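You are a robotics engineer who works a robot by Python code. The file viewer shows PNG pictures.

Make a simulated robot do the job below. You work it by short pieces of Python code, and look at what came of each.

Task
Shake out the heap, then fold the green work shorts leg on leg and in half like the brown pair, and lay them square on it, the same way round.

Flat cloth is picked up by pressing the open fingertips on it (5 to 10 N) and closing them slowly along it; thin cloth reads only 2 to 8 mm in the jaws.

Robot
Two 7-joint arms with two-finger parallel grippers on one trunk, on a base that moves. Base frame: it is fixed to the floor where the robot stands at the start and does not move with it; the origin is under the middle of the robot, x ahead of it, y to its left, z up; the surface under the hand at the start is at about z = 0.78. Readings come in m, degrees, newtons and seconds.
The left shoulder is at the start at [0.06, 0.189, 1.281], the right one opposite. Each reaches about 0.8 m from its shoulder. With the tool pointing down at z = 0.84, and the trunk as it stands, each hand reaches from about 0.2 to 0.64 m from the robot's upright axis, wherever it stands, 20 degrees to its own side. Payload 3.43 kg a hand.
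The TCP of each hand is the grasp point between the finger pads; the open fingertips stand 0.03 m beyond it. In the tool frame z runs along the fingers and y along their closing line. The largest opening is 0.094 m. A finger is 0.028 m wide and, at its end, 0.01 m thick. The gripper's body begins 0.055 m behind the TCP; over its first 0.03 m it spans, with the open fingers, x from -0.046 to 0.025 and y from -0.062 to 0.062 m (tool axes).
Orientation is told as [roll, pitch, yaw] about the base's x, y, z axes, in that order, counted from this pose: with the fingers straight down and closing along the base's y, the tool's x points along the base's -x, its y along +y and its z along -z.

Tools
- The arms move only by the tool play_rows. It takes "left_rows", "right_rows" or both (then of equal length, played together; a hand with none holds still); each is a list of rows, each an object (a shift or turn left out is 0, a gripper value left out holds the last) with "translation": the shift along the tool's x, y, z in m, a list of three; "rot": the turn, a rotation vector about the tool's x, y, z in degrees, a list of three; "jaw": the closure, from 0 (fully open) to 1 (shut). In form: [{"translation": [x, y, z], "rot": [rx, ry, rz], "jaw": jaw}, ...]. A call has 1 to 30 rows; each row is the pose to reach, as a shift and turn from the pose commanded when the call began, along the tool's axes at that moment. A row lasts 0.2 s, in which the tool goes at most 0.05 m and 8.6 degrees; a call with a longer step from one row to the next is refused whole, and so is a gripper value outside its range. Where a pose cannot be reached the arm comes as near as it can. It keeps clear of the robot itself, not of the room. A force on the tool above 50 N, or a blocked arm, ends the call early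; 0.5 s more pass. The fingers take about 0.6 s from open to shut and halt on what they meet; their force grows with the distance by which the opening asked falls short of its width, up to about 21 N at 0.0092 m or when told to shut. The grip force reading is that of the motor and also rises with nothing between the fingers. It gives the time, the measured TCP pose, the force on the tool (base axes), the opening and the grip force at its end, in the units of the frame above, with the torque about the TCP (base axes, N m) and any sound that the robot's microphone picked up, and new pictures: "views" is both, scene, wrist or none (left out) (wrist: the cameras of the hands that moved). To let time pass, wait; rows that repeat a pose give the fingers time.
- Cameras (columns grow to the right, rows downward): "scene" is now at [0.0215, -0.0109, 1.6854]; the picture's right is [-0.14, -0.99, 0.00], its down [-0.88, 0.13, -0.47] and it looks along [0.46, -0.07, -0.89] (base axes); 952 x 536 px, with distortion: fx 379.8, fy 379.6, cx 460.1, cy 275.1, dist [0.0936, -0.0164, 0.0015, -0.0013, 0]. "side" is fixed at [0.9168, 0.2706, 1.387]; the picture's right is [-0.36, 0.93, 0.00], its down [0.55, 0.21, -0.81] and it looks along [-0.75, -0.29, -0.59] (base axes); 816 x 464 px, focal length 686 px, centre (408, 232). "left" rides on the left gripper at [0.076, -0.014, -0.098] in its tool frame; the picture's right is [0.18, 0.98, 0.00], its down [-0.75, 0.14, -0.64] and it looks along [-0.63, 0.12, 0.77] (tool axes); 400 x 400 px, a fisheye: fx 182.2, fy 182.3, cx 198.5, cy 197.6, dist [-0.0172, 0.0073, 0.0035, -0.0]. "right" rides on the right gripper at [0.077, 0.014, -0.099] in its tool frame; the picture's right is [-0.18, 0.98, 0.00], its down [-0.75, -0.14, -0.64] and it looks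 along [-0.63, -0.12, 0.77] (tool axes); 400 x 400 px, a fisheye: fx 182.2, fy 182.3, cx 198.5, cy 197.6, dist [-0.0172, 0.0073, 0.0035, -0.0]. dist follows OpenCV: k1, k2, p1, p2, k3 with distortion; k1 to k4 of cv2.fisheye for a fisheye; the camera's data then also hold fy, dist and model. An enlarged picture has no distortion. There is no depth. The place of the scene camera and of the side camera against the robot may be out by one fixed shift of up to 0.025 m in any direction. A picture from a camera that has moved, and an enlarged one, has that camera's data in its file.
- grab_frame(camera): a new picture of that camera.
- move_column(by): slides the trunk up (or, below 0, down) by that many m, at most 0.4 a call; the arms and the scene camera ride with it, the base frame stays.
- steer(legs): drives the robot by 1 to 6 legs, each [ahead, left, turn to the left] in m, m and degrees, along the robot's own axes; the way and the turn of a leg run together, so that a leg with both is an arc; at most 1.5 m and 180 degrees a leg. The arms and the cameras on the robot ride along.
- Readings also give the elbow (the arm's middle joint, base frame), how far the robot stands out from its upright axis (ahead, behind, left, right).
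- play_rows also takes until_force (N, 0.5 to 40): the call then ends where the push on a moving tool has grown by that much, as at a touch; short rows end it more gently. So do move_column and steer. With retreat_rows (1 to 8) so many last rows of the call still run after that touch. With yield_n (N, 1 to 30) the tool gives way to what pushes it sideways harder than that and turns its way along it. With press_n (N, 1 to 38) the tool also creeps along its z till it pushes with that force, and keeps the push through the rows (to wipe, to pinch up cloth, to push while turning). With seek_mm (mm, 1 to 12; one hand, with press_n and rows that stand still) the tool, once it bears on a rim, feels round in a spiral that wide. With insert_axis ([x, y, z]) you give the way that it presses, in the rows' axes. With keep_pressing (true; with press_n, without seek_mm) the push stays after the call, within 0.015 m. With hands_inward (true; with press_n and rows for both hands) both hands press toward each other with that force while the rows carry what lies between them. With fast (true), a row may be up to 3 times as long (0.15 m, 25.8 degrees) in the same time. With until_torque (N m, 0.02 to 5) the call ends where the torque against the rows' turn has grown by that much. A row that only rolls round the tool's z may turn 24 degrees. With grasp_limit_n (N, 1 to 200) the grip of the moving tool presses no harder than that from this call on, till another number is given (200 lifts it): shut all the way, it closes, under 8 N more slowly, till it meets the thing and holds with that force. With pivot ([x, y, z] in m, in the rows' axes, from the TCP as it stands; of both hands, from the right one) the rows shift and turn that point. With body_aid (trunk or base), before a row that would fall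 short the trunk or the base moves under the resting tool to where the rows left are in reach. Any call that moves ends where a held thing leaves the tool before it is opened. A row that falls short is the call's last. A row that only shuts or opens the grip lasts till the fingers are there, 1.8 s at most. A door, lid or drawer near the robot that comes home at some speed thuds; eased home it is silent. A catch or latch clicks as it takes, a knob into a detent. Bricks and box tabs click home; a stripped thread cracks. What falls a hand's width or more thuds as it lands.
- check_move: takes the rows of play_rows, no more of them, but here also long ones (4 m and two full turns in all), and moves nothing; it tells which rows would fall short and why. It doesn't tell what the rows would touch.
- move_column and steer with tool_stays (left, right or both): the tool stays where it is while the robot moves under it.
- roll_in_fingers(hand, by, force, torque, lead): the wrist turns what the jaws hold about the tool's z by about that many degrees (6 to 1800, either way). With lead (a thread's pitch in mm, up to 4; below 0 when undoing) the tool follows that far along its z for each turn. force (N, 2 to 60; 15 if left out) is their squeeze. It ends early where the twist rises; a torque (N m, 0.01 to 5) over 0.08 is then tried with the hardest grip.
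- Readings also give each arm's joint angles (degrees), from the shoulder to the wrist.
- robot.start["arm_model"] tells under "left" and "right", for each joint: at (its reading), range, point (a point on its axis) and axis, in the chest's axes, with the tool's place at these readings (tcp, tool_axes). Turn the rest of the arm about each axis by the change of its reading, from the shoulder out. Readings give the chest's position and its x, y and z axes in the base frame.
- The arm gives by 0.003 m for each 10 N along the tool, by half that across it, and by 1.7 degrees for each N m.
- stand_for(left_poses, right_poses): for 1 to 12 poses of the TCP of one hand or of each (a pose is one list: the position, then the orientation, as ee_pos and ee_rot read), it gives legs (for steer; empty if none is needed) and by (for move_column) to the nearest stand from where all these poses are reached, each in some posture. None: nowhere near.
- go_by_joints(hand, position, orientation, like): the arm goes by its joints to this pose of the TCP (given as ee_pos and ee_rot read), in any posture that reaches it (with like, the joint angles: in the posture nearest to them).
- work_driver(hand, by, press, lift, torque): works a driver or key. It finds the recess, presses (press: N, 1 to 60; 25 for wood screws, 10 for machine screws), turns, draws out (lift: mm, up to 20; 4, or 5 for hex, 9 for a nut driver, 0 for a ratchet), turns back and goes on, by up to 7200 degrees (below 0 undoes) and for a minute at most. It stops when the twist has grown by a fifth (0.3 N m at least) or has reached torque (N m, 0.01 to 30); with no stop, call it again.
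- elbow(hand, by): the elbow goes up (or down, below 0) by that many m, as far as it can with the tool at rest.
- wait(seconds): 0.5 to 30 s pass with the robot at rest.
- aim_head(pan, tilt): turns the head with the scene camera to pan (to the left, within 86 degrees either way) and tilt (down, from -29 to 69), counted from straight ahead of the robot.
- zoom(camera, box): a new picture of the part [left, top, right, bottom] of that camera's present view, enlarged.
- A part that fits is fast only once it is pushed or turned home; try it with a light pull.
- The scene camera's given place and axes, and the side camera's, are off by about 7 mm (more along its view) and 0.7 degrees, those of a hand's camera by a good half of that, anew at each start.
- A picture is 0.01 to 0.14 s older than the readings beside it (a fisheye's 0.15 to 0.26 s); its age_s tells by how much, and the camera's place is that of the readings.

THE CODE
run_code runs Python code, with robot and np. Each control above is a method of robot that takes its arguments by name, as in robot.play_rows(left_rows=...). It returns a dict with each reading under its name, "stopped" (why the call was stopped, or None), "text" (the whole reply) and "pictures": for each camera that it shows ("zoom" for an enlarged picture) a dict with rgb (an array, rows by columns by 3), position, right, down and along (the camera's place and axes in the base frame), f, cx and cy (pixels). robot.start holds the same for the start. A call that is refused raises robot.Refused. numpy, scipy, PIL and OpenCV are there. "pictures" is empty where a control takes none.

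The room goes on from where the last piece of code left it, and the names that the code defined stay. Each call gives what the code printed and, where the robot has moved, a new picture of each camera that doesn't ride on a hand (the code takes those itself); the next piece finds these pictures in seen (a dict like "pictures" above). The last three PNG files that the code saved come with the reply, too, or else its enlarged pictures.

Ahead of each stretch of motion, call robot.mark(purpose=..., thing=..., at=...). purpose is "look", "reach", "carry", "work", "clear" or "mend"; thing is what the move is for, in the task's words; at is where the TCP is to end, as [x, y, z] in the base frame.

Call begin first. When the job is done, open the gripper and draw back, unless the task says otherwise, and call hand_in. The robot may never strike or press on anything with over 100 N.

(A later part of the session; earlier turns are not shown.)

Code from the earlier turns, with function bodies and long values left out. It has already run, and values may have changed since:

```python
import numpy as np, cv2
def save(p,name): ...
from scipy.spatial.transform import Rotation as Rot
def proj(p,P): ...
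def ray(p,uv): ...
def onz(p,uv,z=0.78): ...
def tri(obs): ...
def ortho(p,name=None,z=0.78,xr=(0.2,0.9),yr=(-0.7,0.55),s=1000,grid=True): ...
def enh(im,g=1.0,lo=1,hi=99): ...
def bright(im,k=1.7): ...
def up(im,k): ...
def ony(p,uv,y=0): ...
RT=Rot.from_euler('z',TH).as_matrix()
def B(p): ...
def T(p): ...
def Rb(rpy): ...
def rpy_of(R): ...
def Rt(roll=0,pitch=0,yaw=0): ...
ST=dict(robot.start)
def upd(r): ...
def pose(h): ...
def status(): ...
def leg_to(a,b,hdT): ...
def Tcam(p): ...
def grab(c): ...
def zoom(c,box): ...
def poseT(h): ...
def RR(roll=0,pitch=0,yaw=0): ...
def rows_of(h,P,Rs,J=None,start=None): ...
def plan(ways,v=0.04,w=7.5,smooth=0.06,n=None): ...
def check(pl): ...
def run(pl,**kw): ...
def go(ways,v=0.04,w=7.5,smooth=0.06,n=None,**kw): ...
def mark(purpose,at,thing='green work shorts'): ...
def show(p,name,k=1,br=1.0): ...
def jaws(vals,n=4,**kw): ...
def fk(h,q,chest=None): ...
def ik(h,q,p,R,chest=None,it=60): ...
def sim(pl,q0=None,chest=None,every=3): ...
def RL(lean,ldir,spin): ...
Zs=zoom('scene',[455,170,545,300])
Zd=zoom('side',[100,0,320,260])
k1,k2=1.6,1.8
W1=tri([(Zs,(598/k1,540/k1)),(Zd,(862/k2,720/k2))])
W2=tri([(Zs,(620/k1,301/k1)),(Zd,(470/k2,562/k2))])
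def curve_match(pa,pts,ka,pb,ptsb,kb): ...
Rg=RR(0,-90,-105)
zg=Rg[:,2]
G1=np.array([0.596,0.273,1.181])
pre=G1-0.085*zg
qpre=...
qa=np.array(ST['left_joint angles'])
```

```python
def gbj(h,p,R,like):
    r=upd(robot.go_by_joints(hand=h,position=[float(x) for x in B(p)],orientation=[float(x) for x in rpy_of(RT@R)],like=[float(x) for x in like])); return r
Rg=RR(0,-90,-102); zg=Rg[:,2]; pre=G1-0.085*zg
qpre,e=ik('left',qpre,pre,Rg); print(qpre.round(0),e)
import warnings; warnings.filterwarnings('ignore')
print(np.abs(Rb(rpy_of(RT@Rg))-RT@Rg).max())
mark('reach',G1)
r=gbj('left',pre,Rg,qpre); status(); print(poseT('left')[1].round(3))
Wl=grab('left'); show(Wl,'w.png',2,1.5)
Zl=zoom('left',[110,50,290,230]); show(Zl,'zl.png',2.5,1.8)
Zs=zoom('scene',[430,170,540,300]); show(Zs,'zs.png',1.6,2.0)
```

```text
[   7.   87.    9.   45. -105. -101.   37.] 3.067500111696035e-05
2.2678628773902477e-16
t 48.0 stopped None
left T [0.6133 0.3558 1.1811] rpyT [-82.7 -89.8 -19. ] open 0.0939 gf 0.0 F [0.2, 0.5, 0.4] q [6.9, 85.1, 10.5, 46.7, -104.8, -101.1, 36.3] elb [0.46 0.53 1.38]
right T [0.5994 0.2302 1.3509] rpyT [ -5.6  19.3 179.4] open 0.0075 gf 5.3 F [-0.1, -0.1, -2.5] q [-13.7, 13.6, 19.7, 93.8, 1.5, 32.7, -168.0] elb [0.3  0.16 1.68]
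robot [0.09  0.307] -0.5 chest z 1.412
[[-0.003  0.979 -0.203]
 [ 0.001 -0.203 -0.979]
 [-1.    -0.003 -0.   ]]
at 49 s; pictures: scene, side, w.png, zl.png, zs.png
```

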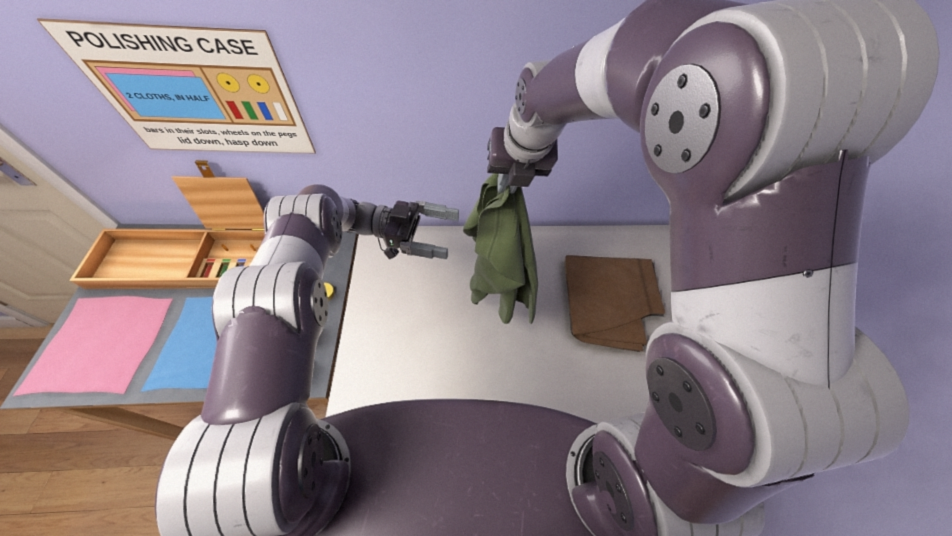

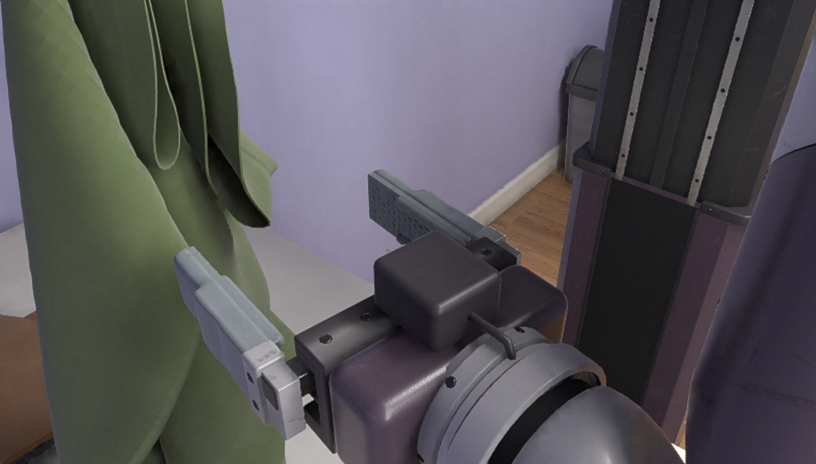

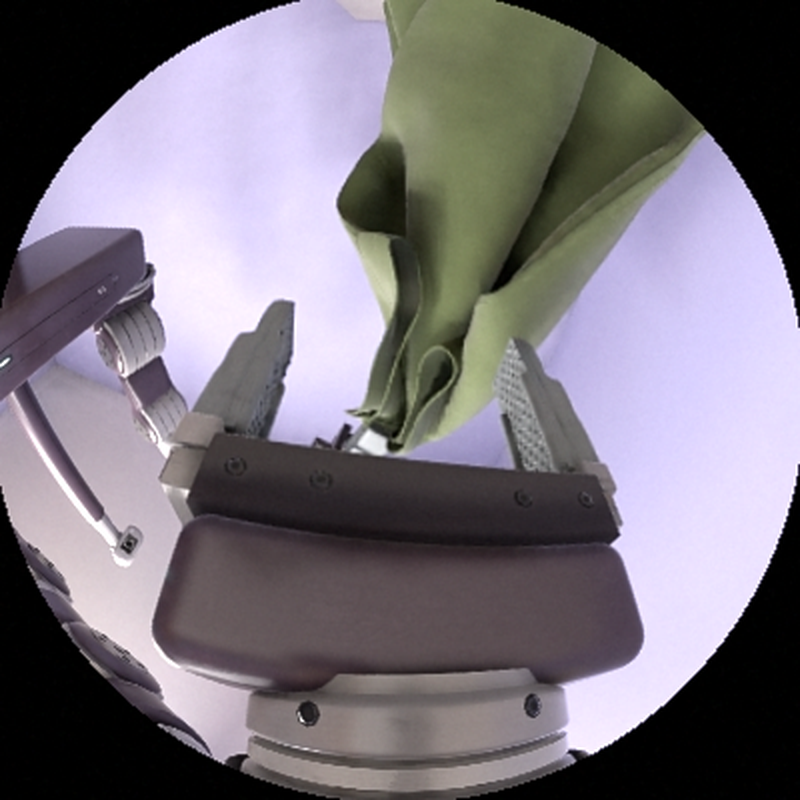

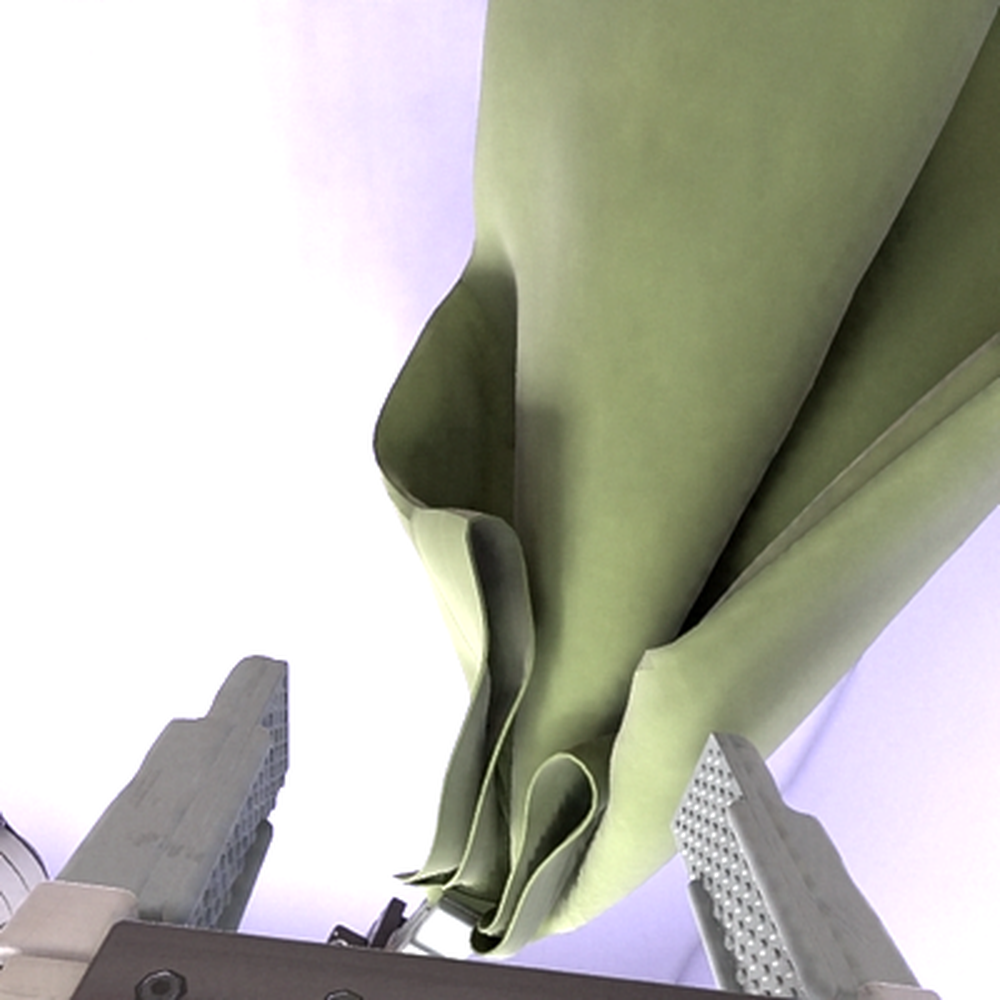

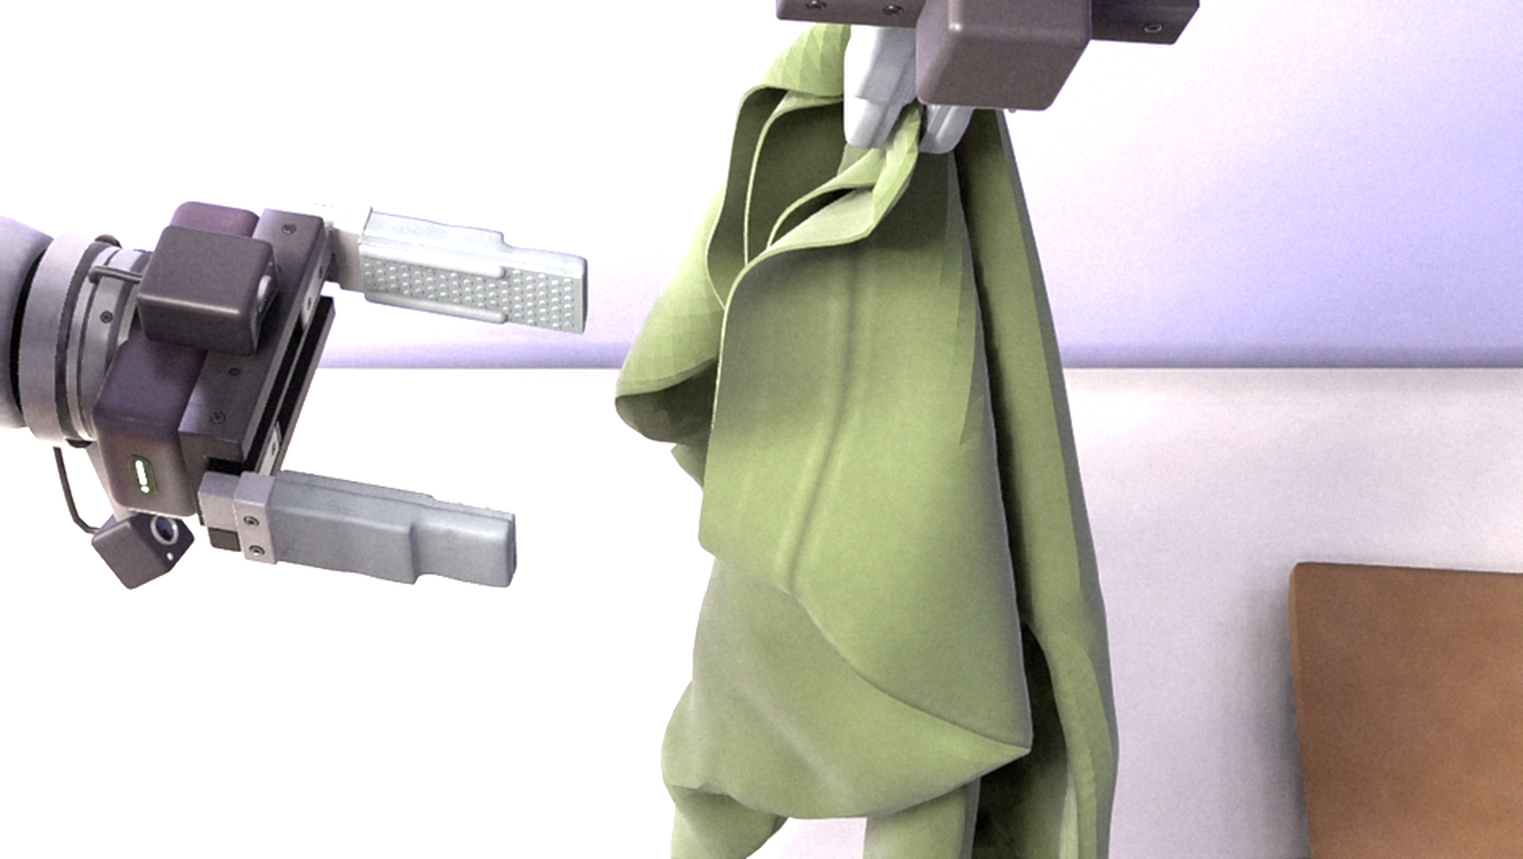

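```python
p,R=poseT('left')
X,e=tri([(Zl,(470/2.5,517/2.5)),(Zs,(701/1.6,545/1.6))]); print(X,e,R.T@(X-p))
X,e=tri([(Zl,(412/2.5,512/2.5)),(Zs,(790/1.6,590/1.6))]); print(X,e,R.T@(X-p))
D=grab('side')
X,e=tri([(Zl,(470/2.5,517/2.5)),(D,(269,222))]); print(X,e,R.T@(X-p))
curve_match(Zl,[(505,520),(522,560),(530,650)],2.5,D,[(262,226),(243,222),(228,203),(208,175),(207,130),(195,60),(187,0)],1)
for dy in (-0.047,0.047):
    print(proj(Zs,p+R@[0,dy,0.03])*1.6)
```

```text
[0.58990964 0.27475735 1.15330112] [0.00424973761078751, 0.004249737610787609] [ 0.02778395 -0.00641008  0.0840711 ]
[0.56708373 0.24770613 1.16240173] [0.003378245247375589, 0.0033782452473755144] [ 0.018728   -0.02330753  0.11518506]
[0.58413541 0.2673225  1.15327005] [0.0010088517398637753, 0.001008851739864015] [ 0.02782563 -0.01055653  0.09252244]
(505, 520) [0.591 0.246 1.157] 0.0
(522, 560) [0.6   0.264 1.161] 0.0007
(530, 650) [0.608 0.257 1.188] 0.0
[507.99929817 582.65242966]
[570.82982739 351.51212761]
at 52 s; pictures: none, as the robot has not moved
```

```python
tgt=p+R@np.array([0.008,-0.004,0.088])
mark('reach',tgt)
go({'left':[(p+R@np.array([0.008,-0.004,0.04]),R,0.28),(tgt,R,0.28)]},v=0.025)
Zl=zoom('left',[110,50,290,230]); show(Zl,'zl0.png',2,1.8)
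r=jaws({'left':1.0},n=1); status()
Zl=zoom('left',[110,50,290,230]); show(Zl,'zl.png',2,1.8)
Zs=zoom('scene',[430,170,540,300]); show(Zs,'zs.png',1.2,2.0)
```

```text
["left joints allow a turn about the tool's z of: [220.0, -140.0]"]
t 54.7 stopped None
left T [0.5913 0.271  1.1732] rpyT [-73.5 -89.9 -28.3] open 0.006 gf 12.4 F [0.5, 0.8, 0.1] q [-2.9, 80.5, 15.3, 53.0, -97.5, -94.4, 30.9] elb [0.46 0.48 1.39]
right T [0.5997 0.23   1.3508] rpyT [ -5.6  19.3 179.4] open 0.0075 gf 5.1 F [-0.2, -0.1, -2.6] q [-13.7, 13.7, 19.6, 93.8, 1.5, 32.7, -168.0] elb [0.3  0.16 1.68]
robot [0.09  0.307] -0.5 chest z 1.412
at 55 s; pictures: scene, side, zl0.png, zl.png, zs.png
```

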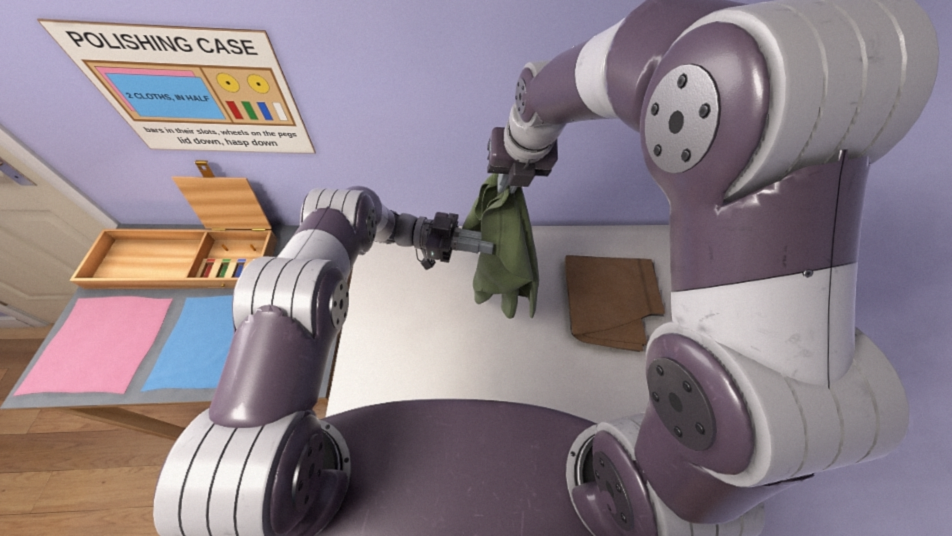

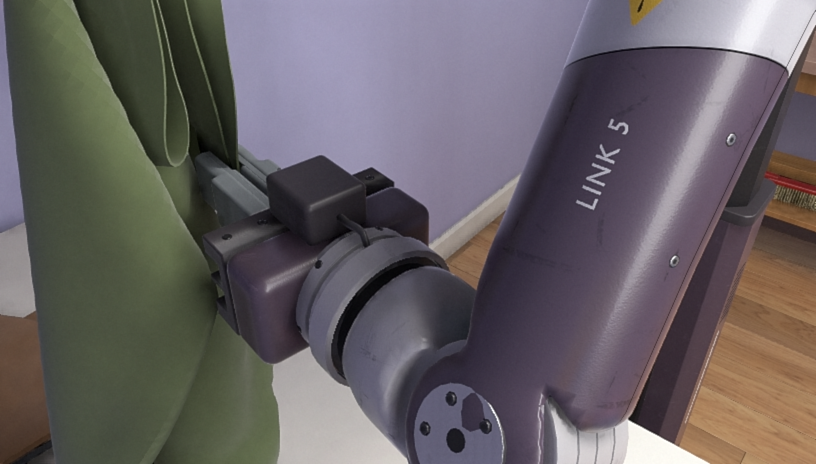

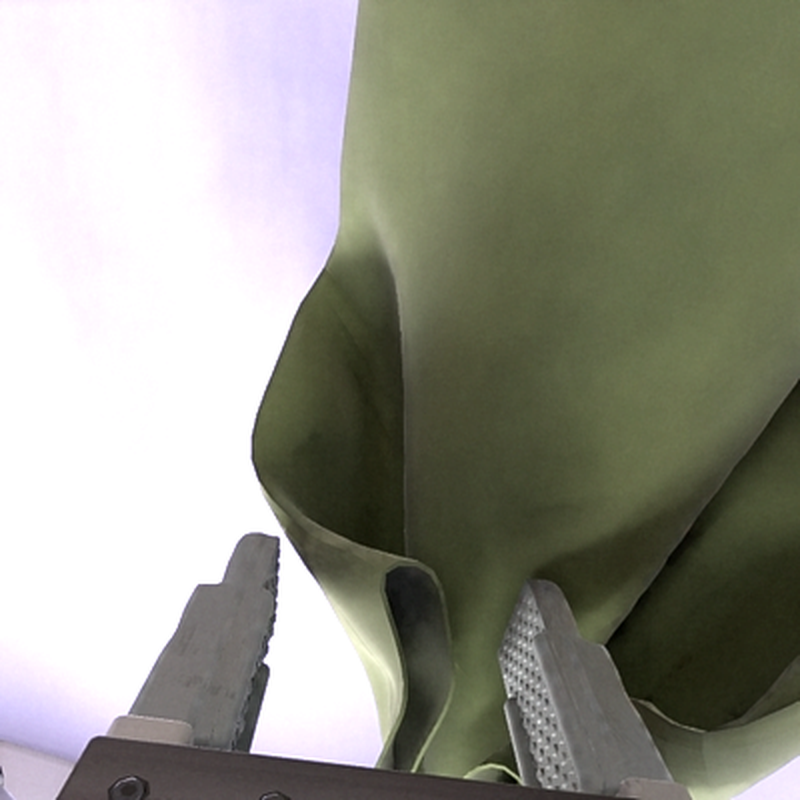

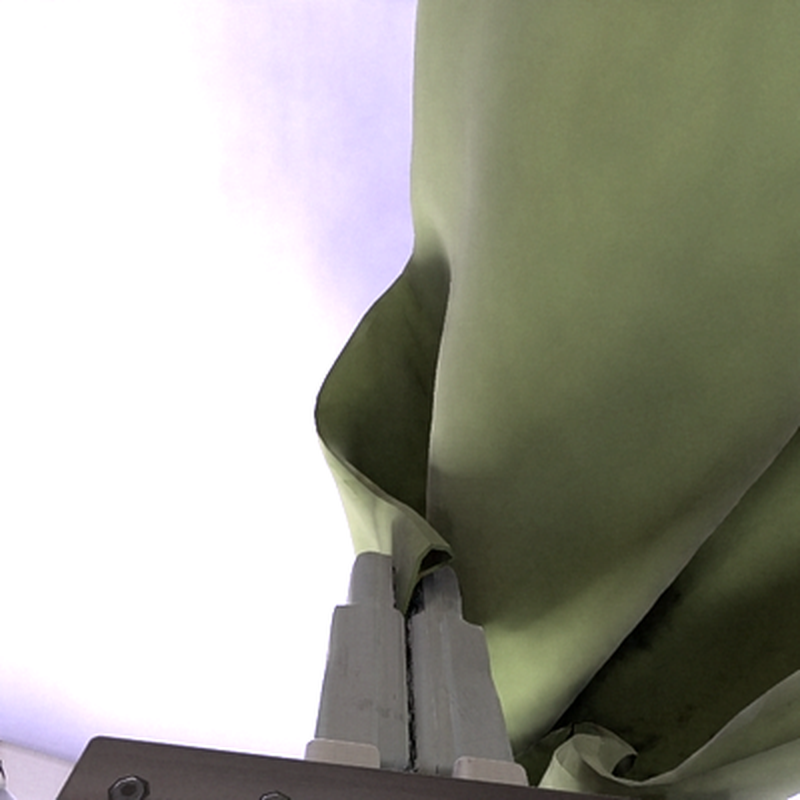

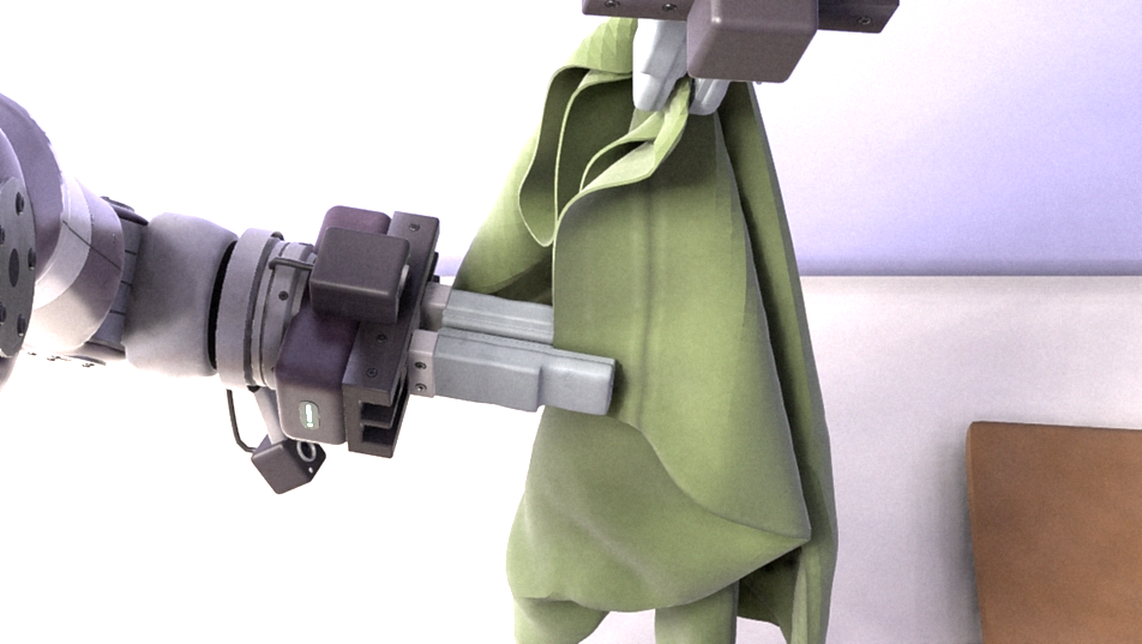

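```python
def RD(zdir,wdir):
    """tool z along zdir; tool -x (away from its camera) as near as can be to wdir"""
    zd=np.array(zdir,float); zd/=np.linalg.norm(zd); w=np.array(wdir,float); x=-(w-zd*(w@zd)); x/=np.linalg.norm(x)
    return np.stack([x,np.cross(zd,x),zd],1)
print(RD([0,0,-1],[0,-1,0]).round(2),RR(0,0,-90).round(2))
RL1=RD([0.25,-0.5,-0.83],[0,-1,0])
pl_=plan({'left':[([0.59,0.345,1.225],RD([0,-0.9,-0.4],[0,-1,1]),1.0),([0.585,0.385,1.35],RL1,1.0)]},v=0.035)
g=poseT('right')[0]; print(np.linalg.norm(pl_['left'][0]-g,axis=1).round(3))
q=sim(pl_); check(pl_)
print(ik('left',q['left'],np.array([0.56,0.36,1.46]),RL1))
```

```text
[[-0.  1.  0.]
 [ 1.  0.  0.]
 [-0.  0. -1.]] [[-0.  1.  0.]
 [ 1.  0.  0.]
 [ 0.  0. -1.]]
[0.178 0.172 0.169 0.168 0.161 0.153 0.149 0.149 0.152 0.156]
left 0 [ -2.  76.  17.  57. -99. -91.  30.] err 0.000 dq 5 elb [0.46 0.49 1.41]
left 3 [   4.   50.   23.   79. -105.  -72.   30.] err 0.000 dq 8 elb [0.43 0.52 1.53]
left 6 [   3.   29.   22.   93. -114.  -54.   35.] err 0.000 dq 6 elb [0.37 0.51 1.63]
left 9 [  -1.   16.   16.  100. -131.  -41.   51.] err 0.000 dq 4 elb [0.31 0.49 1.68]
every row is in reach
(array([  -5.3723868 ,    8.36637232,    7.0214942 ,   99.61172069,
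       -142.88358825,  -51.6475552 ,   70.92257063]), np.float64(6.2177436636204435e-06))
at 58 s; pictures: scene, side
```

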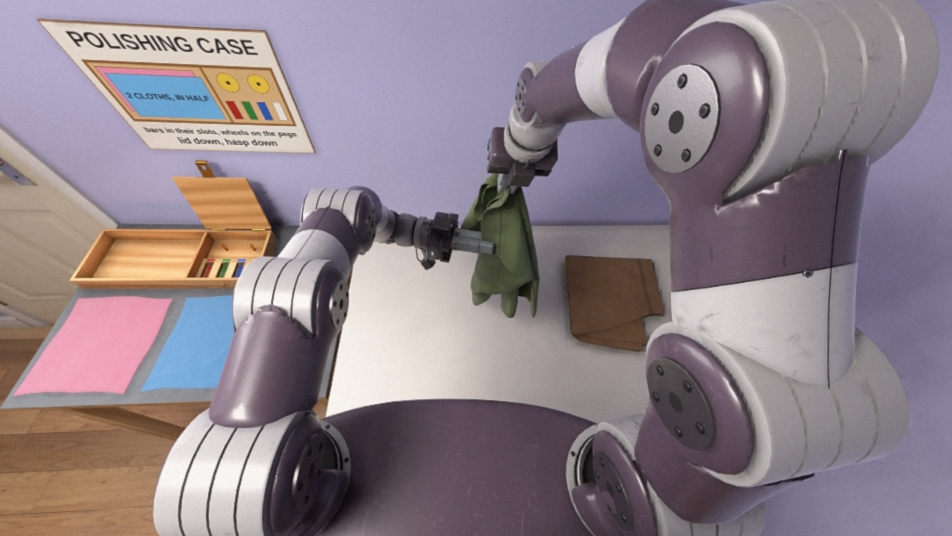

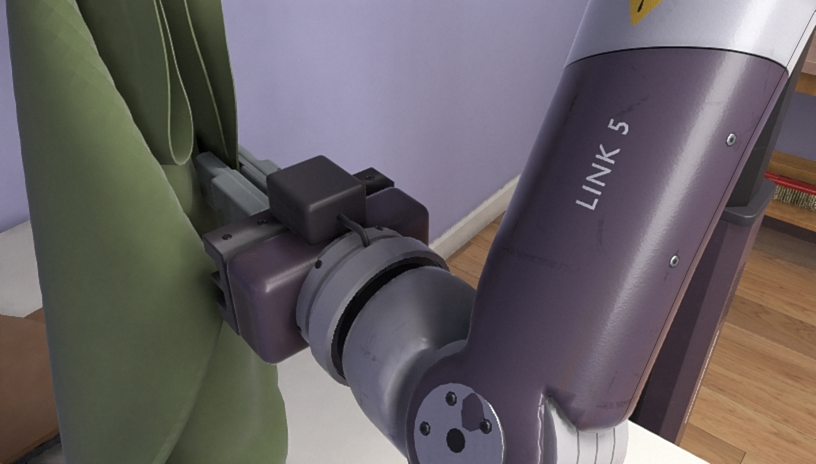

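```python
mark('work',[0.58,0.38,1.39])
go({'left':[([0.59,0.345,1.225],RD([0,-0.9,-0.4],[0,-1,1]),1.0),([0.585,0.39,1.32],RD([0.18,-0.6,-0.78],[0,-1,0]),1.0),([0.58,0.38,1.39],RL1,1.0)]},v=0.035); status()
Zs=zoom('scene',[380,100,580,340]); show(Zs,'zs0.png',1.2,1.8)
assert ST['left_opening']>0.002
mark('clear',[0.56,0.06,1.34])
r=jaws({'right':0.0},n=1)
go({'left':[([0.575,0.37,1.43],RL1,1.0),([0.57,0.36,1.47],RL1,1.0)],'right':[([0.585,0.19,1.385],RL(20,10,150),0.0),([0.55,0.04,1.34],RL(18,0,90),0.0)]},v=0.04,w=8); status()
upd(robot.wait(seconds=2))
Zs=zoom('scene',[360,60,600,340]); show(Zs,'zs.png',1.6,1.8)
```

```text
["left joints allow a turn about the tool's z of: [230.0, -110.0]"]
t 60.8 stopped None
left T [0.5798 0.3782 1.389 ] rpyT [ 19.1 -28.4 -99.5] open 0.0033 gf 21.1 F [-0.3, -4.2, -3.6] q [-2.4, 13.4, 13.0, 100.1, -136.1, -44.4, 58.3] elb [0.29 0.49 1.69]
right T [0.5997 0.2315 1.3526] rpyT [ -6.   19.4 179.2] open 0.0087 gf 7.4 F [0.5, 4.1, 1.3] q [-13.6, 13.8, 19.5, 93.6, 2.2, 32.9, -168.5] elb [0.3  0.16 1.68]
robot [0.09  0.307] -0.5 chest z 1.4121
["left joints allow a turn about the tool's z of: [240.0, -100.0]", "right joints allow a turn about the tool's z of: [280.0, -60.0]"]
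t 65.7 stopped None
left T [0.5706 0.3602 1.4701] rpyT [ 19.1 -28.8 -99.5] open 0.0033 gf 21.3 F [0.3, -0.2, -2.1] q [-5.0, 10.0, 6.2, 96.1, -143.8, -54.1, 72.5] elb [0.25 0.49 1.71]
right T [0.5501 0.0381 1.3409] rpyT [-18.2   0.7  90. ] open 0.0939 gf 0.1 F [-0.1, -0.1, -0.1] q [13.0, 5.5, 22.8, 104.1, 6.9, 29.8, -108.8] elb [0.27 0.09 1.69]
robot [0.09  0.307] -0.5 chest z 1.4121
at 68 s; pictures: scene, side, zs0.png, zs.png
```

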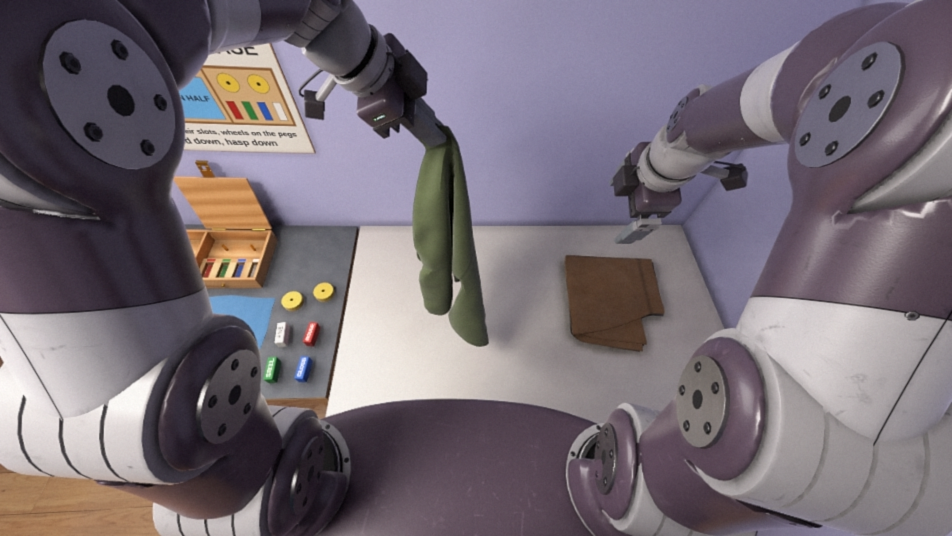

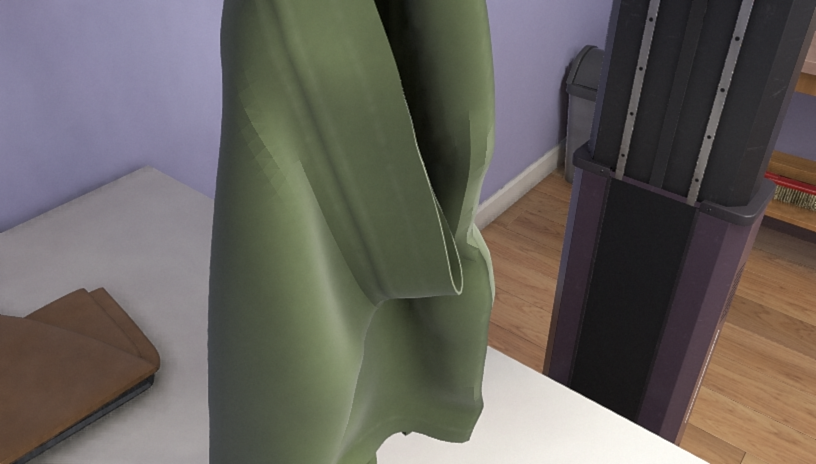

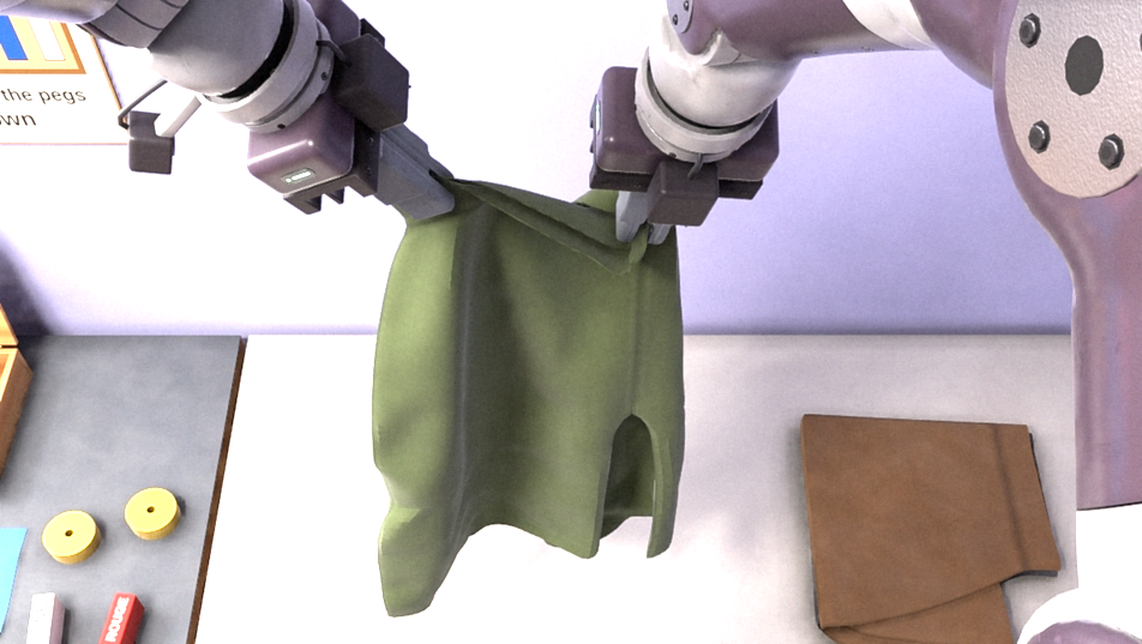

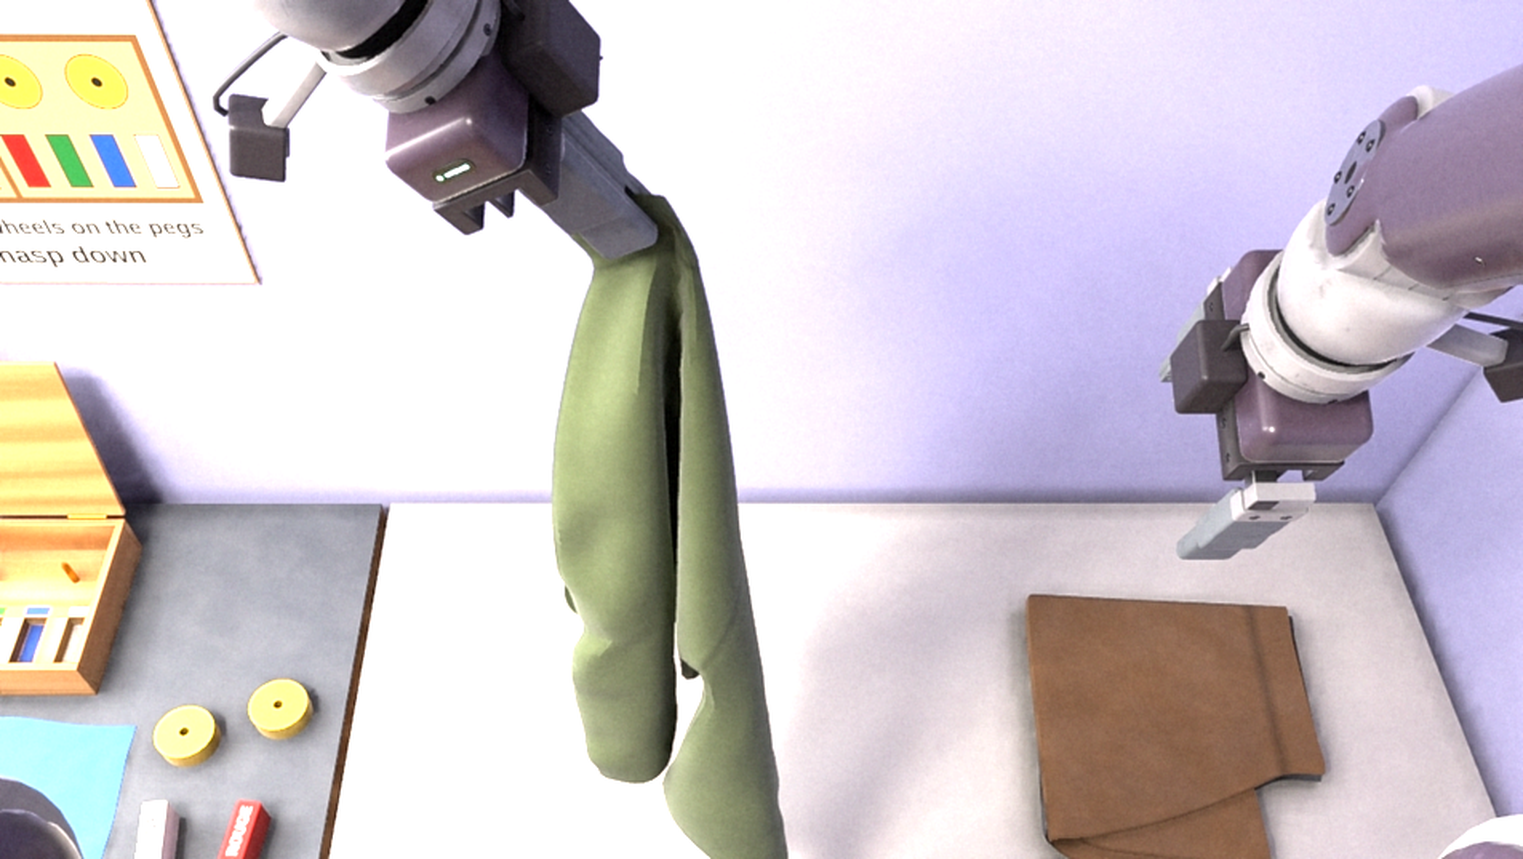

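```python
Zd=zoom('side',[300,130,560,380]); show(Zd,'zd.png',1.5,1.7)
Zs=zoom('scene',[395,210,485,300]); show(Zs,'zs.png',1.2,1.9)
Wr=grab('right'); show(Wr,'w.png',2,1.5)
```

```text
at 72 s; pictures: zd.png, zs.png, w.png
```

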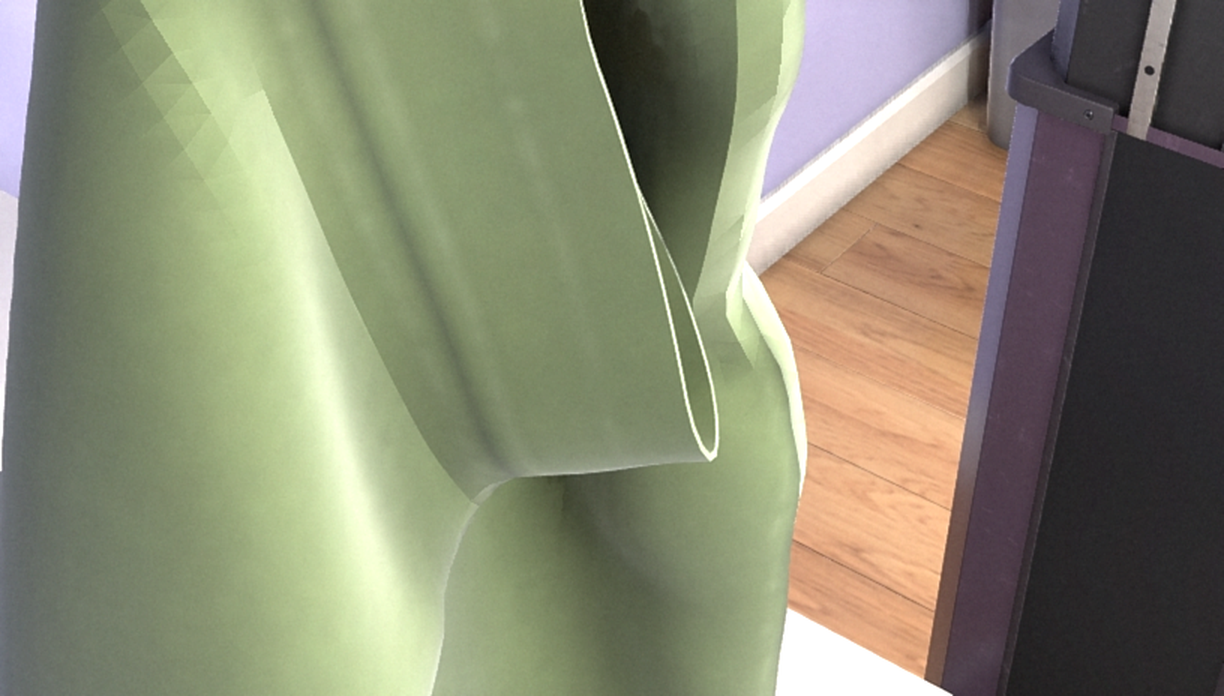

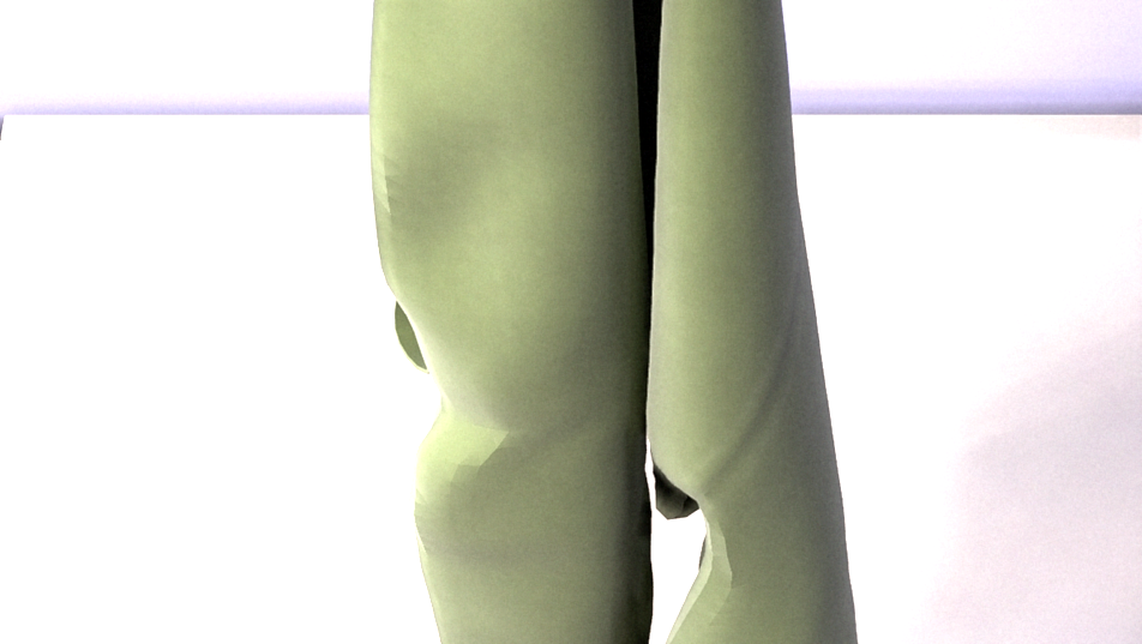

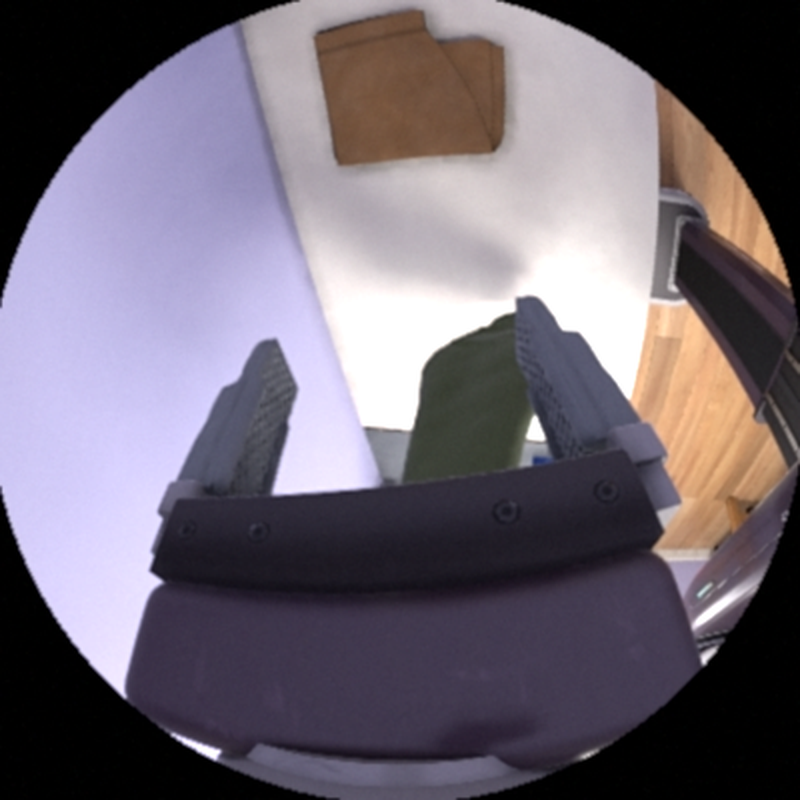

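```python
X,e=tri([(Zd,(712/1.5,458/1.5)),(Zs,(424/1.2,370/1.2))]); print(X,e)
curve_match(Zs,[(396,325),(403,350)],1.2,Zd,[(712,458),(685,390),(665,290),(640,195),(582,0)],1.5)
r_=ray(Zd,(505/1.5,476/1.5))
for t in np.arange(0.28,0.44,0.02): Y=Zd['position']+t*r_; print(Y.round(3),(X-Y).round(3),np.linalg.norm(X-Y).round(3))
```

```text
[0.56684515 0.39542432 1.15785039] [0.002490935736486746, 0.002490935736486813]
(396, 325) [0.575 0.401 1.172] 0.0001
(403, 350) [0.57  0.399 1.165] 0.0
[0.63  0.404 1.201] [-0.063 -0.009 -0.043] 0.077
[0.619 0.394 1.188] [-0.052  0.001 -0.03 ] 0.06
[0.608 0.384 1.174] [-0.041  0.011 -0.016] 0.045
[0.596 0.374 1.161] [-0.03   0.021 -0.003] 0.036
[0.585 0.365 1.148] [-0.018  0.031  0.01 ] 0.037
[0.574 0.355 1.134] [-0.007  0.041  0.023] 0.048
[0.563 0.345 1.121] [0.004 0.051 0.037] 0.063
[0.552 0.335 1.108] [0.015 0.06  0.05 ] 0.08
at 72 s; pictures: none, as the robot has not moved
```

```python
def RH(lean,ldir,hd):
    """near-vertical tool: waist direction (tool -x) at heading hd, fingers leaning toward heading ldir"""
    return RL(lean,ldir,hd)
wp=[([0.575,0.365,1.475],RH(28,-75,-150),1.0),([0.58,0.37,1.48],RH(24,-85,-240),1.0),([0.58,0.37,1.48],RH(22,-90,-328),1.0)]
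pl_=plan({'left':wp},w=8.3); print(len(pl_['left'][0])); sim(pl_,every=6); r=check(pl_)
```

```text
29
left 0 [  -5.   11.    6.   95. -144.  -55.   69.] err 0.000 dq 4 elb [0.26 0.49 1.71]
left 6 [  -5.   16.    5.   86. -151.  -65.   26.] err 0.000 dq 7 elb [0.28 0.48 1.7 ]
left 12 [  -5.   19.    5.   81. -153.  -71.  -22.] err 0.000 dq 8 elb [0.3  0.48 1.69]
left 18 [  -6.   20.    5.   77. -155.  -75.  -69.] err 0.000 dq 8 elb [0.3  0.48 1.69]
left 24 [  -6.   21.    6.   75. -157.  -77. -118.] err 0.000 dq 8 elb [0.31 0.48 1.69]
left 28 [  -6.   21.    6.   74. -158.  -78. -146.] err 0.000 dq 4 elb [0.31 0.48 1.69]
left hand would fall short: row 23, 24, 25, 26, 27, 28, 29 (row 23: joint 7 at its end (1 is at the shoulder); short by 0.001 m and 87.0 degrees; another posture of the arm reaches the last pose; with body_aid the robot looks for a place from which the rows are in reach)
at 74 s; pictures: scene, side
```

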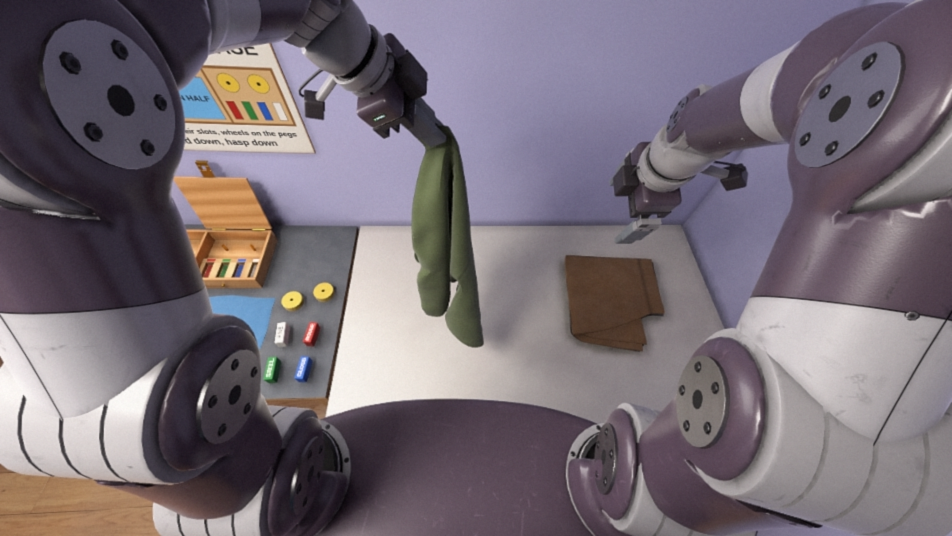

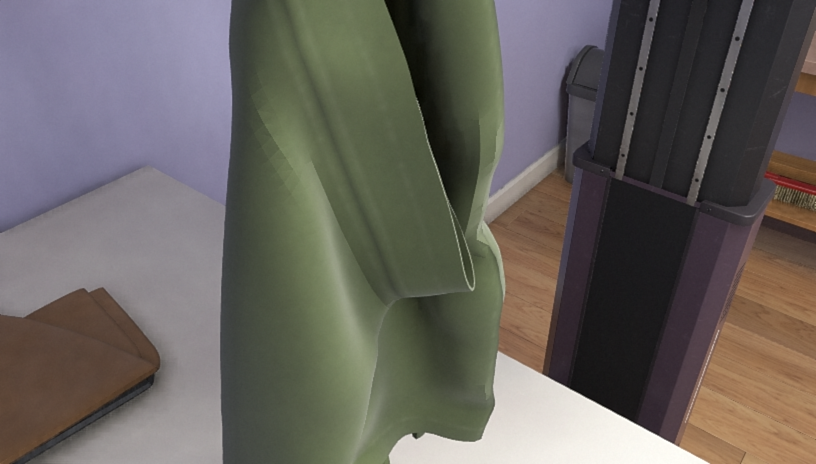

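```python
def rows_of(h,P,Rs,J=None,start=None):
    p0,R0=start if start is not None else poseT(h); rows=[]; prev=np.zeros(3)
    for i,(p,R) in enumerate(zip(P,Rs)):
        rv=Rot.from_matrix(R0.T@R).as_rotvec(degrees=True); a=np.linalg.norm(rv)
        if a>90:
            alt=rv*(1-360/a)
            if np.linalg.norm(alt-prev)<np.linalg.norm(rv-prev): rv=alt
        prev=rv
        row={'translation':[float(v) for v in R0.T@(np.asarray(p)-p0)],'rot':[float(v) for v in rv]}
        if J is not None and J[i] is not None: row['jaw']=float(np.clip(J[i],0,1))
        rows.append(row)
    return rows
wp=[([0.58,0.37,1.475],RH(28,-75,-150),1.0),([0.595,0.38,1.48],RH(24,-85,-250),1.0),([0.61,0.39,1.48],RH(22,-90,-345),1.0)]
pl_=plan({'left':wp},w=8.3); print(len(pl_['left'][0])); sim(pl_,every=10); r=check(pl_)
if 'every row' in r['text']:
    mark('work',[0.61,0.39,1.48]); run(pl_); status()
    upd(robot.wait(seconds=2))
    Zs=zoom('scene',[380,140,530,330]); show(Zs,'zs.png',1.6,1.8)
```

```text
31
left 0 [  -5.   11.    6.   95. -144.  -55.   69.] err 0.000 dq 4 elb [0.26 0.49 1.71]
left 10 [  -4.   19.    5.   81. -152.  -70.   -7.] err 0.000 dq 8 elb [0.3  0.49 1.69]
left 20 [  -4.   24.    4.   72. -156.  -78.  -87.] err 0.000 dq 8 elb [0.32 0.48 1.68]
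left 30 [  -4.   28.    4.   65. -158.  -82. -164.] err 0.000 dq 4 elb [0.34 0.48 1.67]
every row is in reach
["left joints allow a turn about the tool's z of: [0.0, -330.0]"]
t 82.2 stopped None
left T [0.6104 0.3902 1.4805] rpyT [-21.2   5.4  13.8] open 0.0033 gf 21.2 F [-0.1, -0.2, -1.3] q [-3.6, 26.4, 6.1, 64.5, -157.9, -82.0, -164.3] elb [0.34 0.48 1.67]
right T [0.5504 0.0383 1.3407] rpyT [-18.1   0.7  90. ] open 0.0939 gf 0.1 F [0.0, -0.2, 0.0] q [13.0, 5.4, 22.9, 104.2, 6.9, 29.8, -108.8] elb [0.27 0.09 1.69]
robot [0.09  0.307] -0.5 chest z 1.4122
at 84 s; pictures: scene, side, zs.png
```

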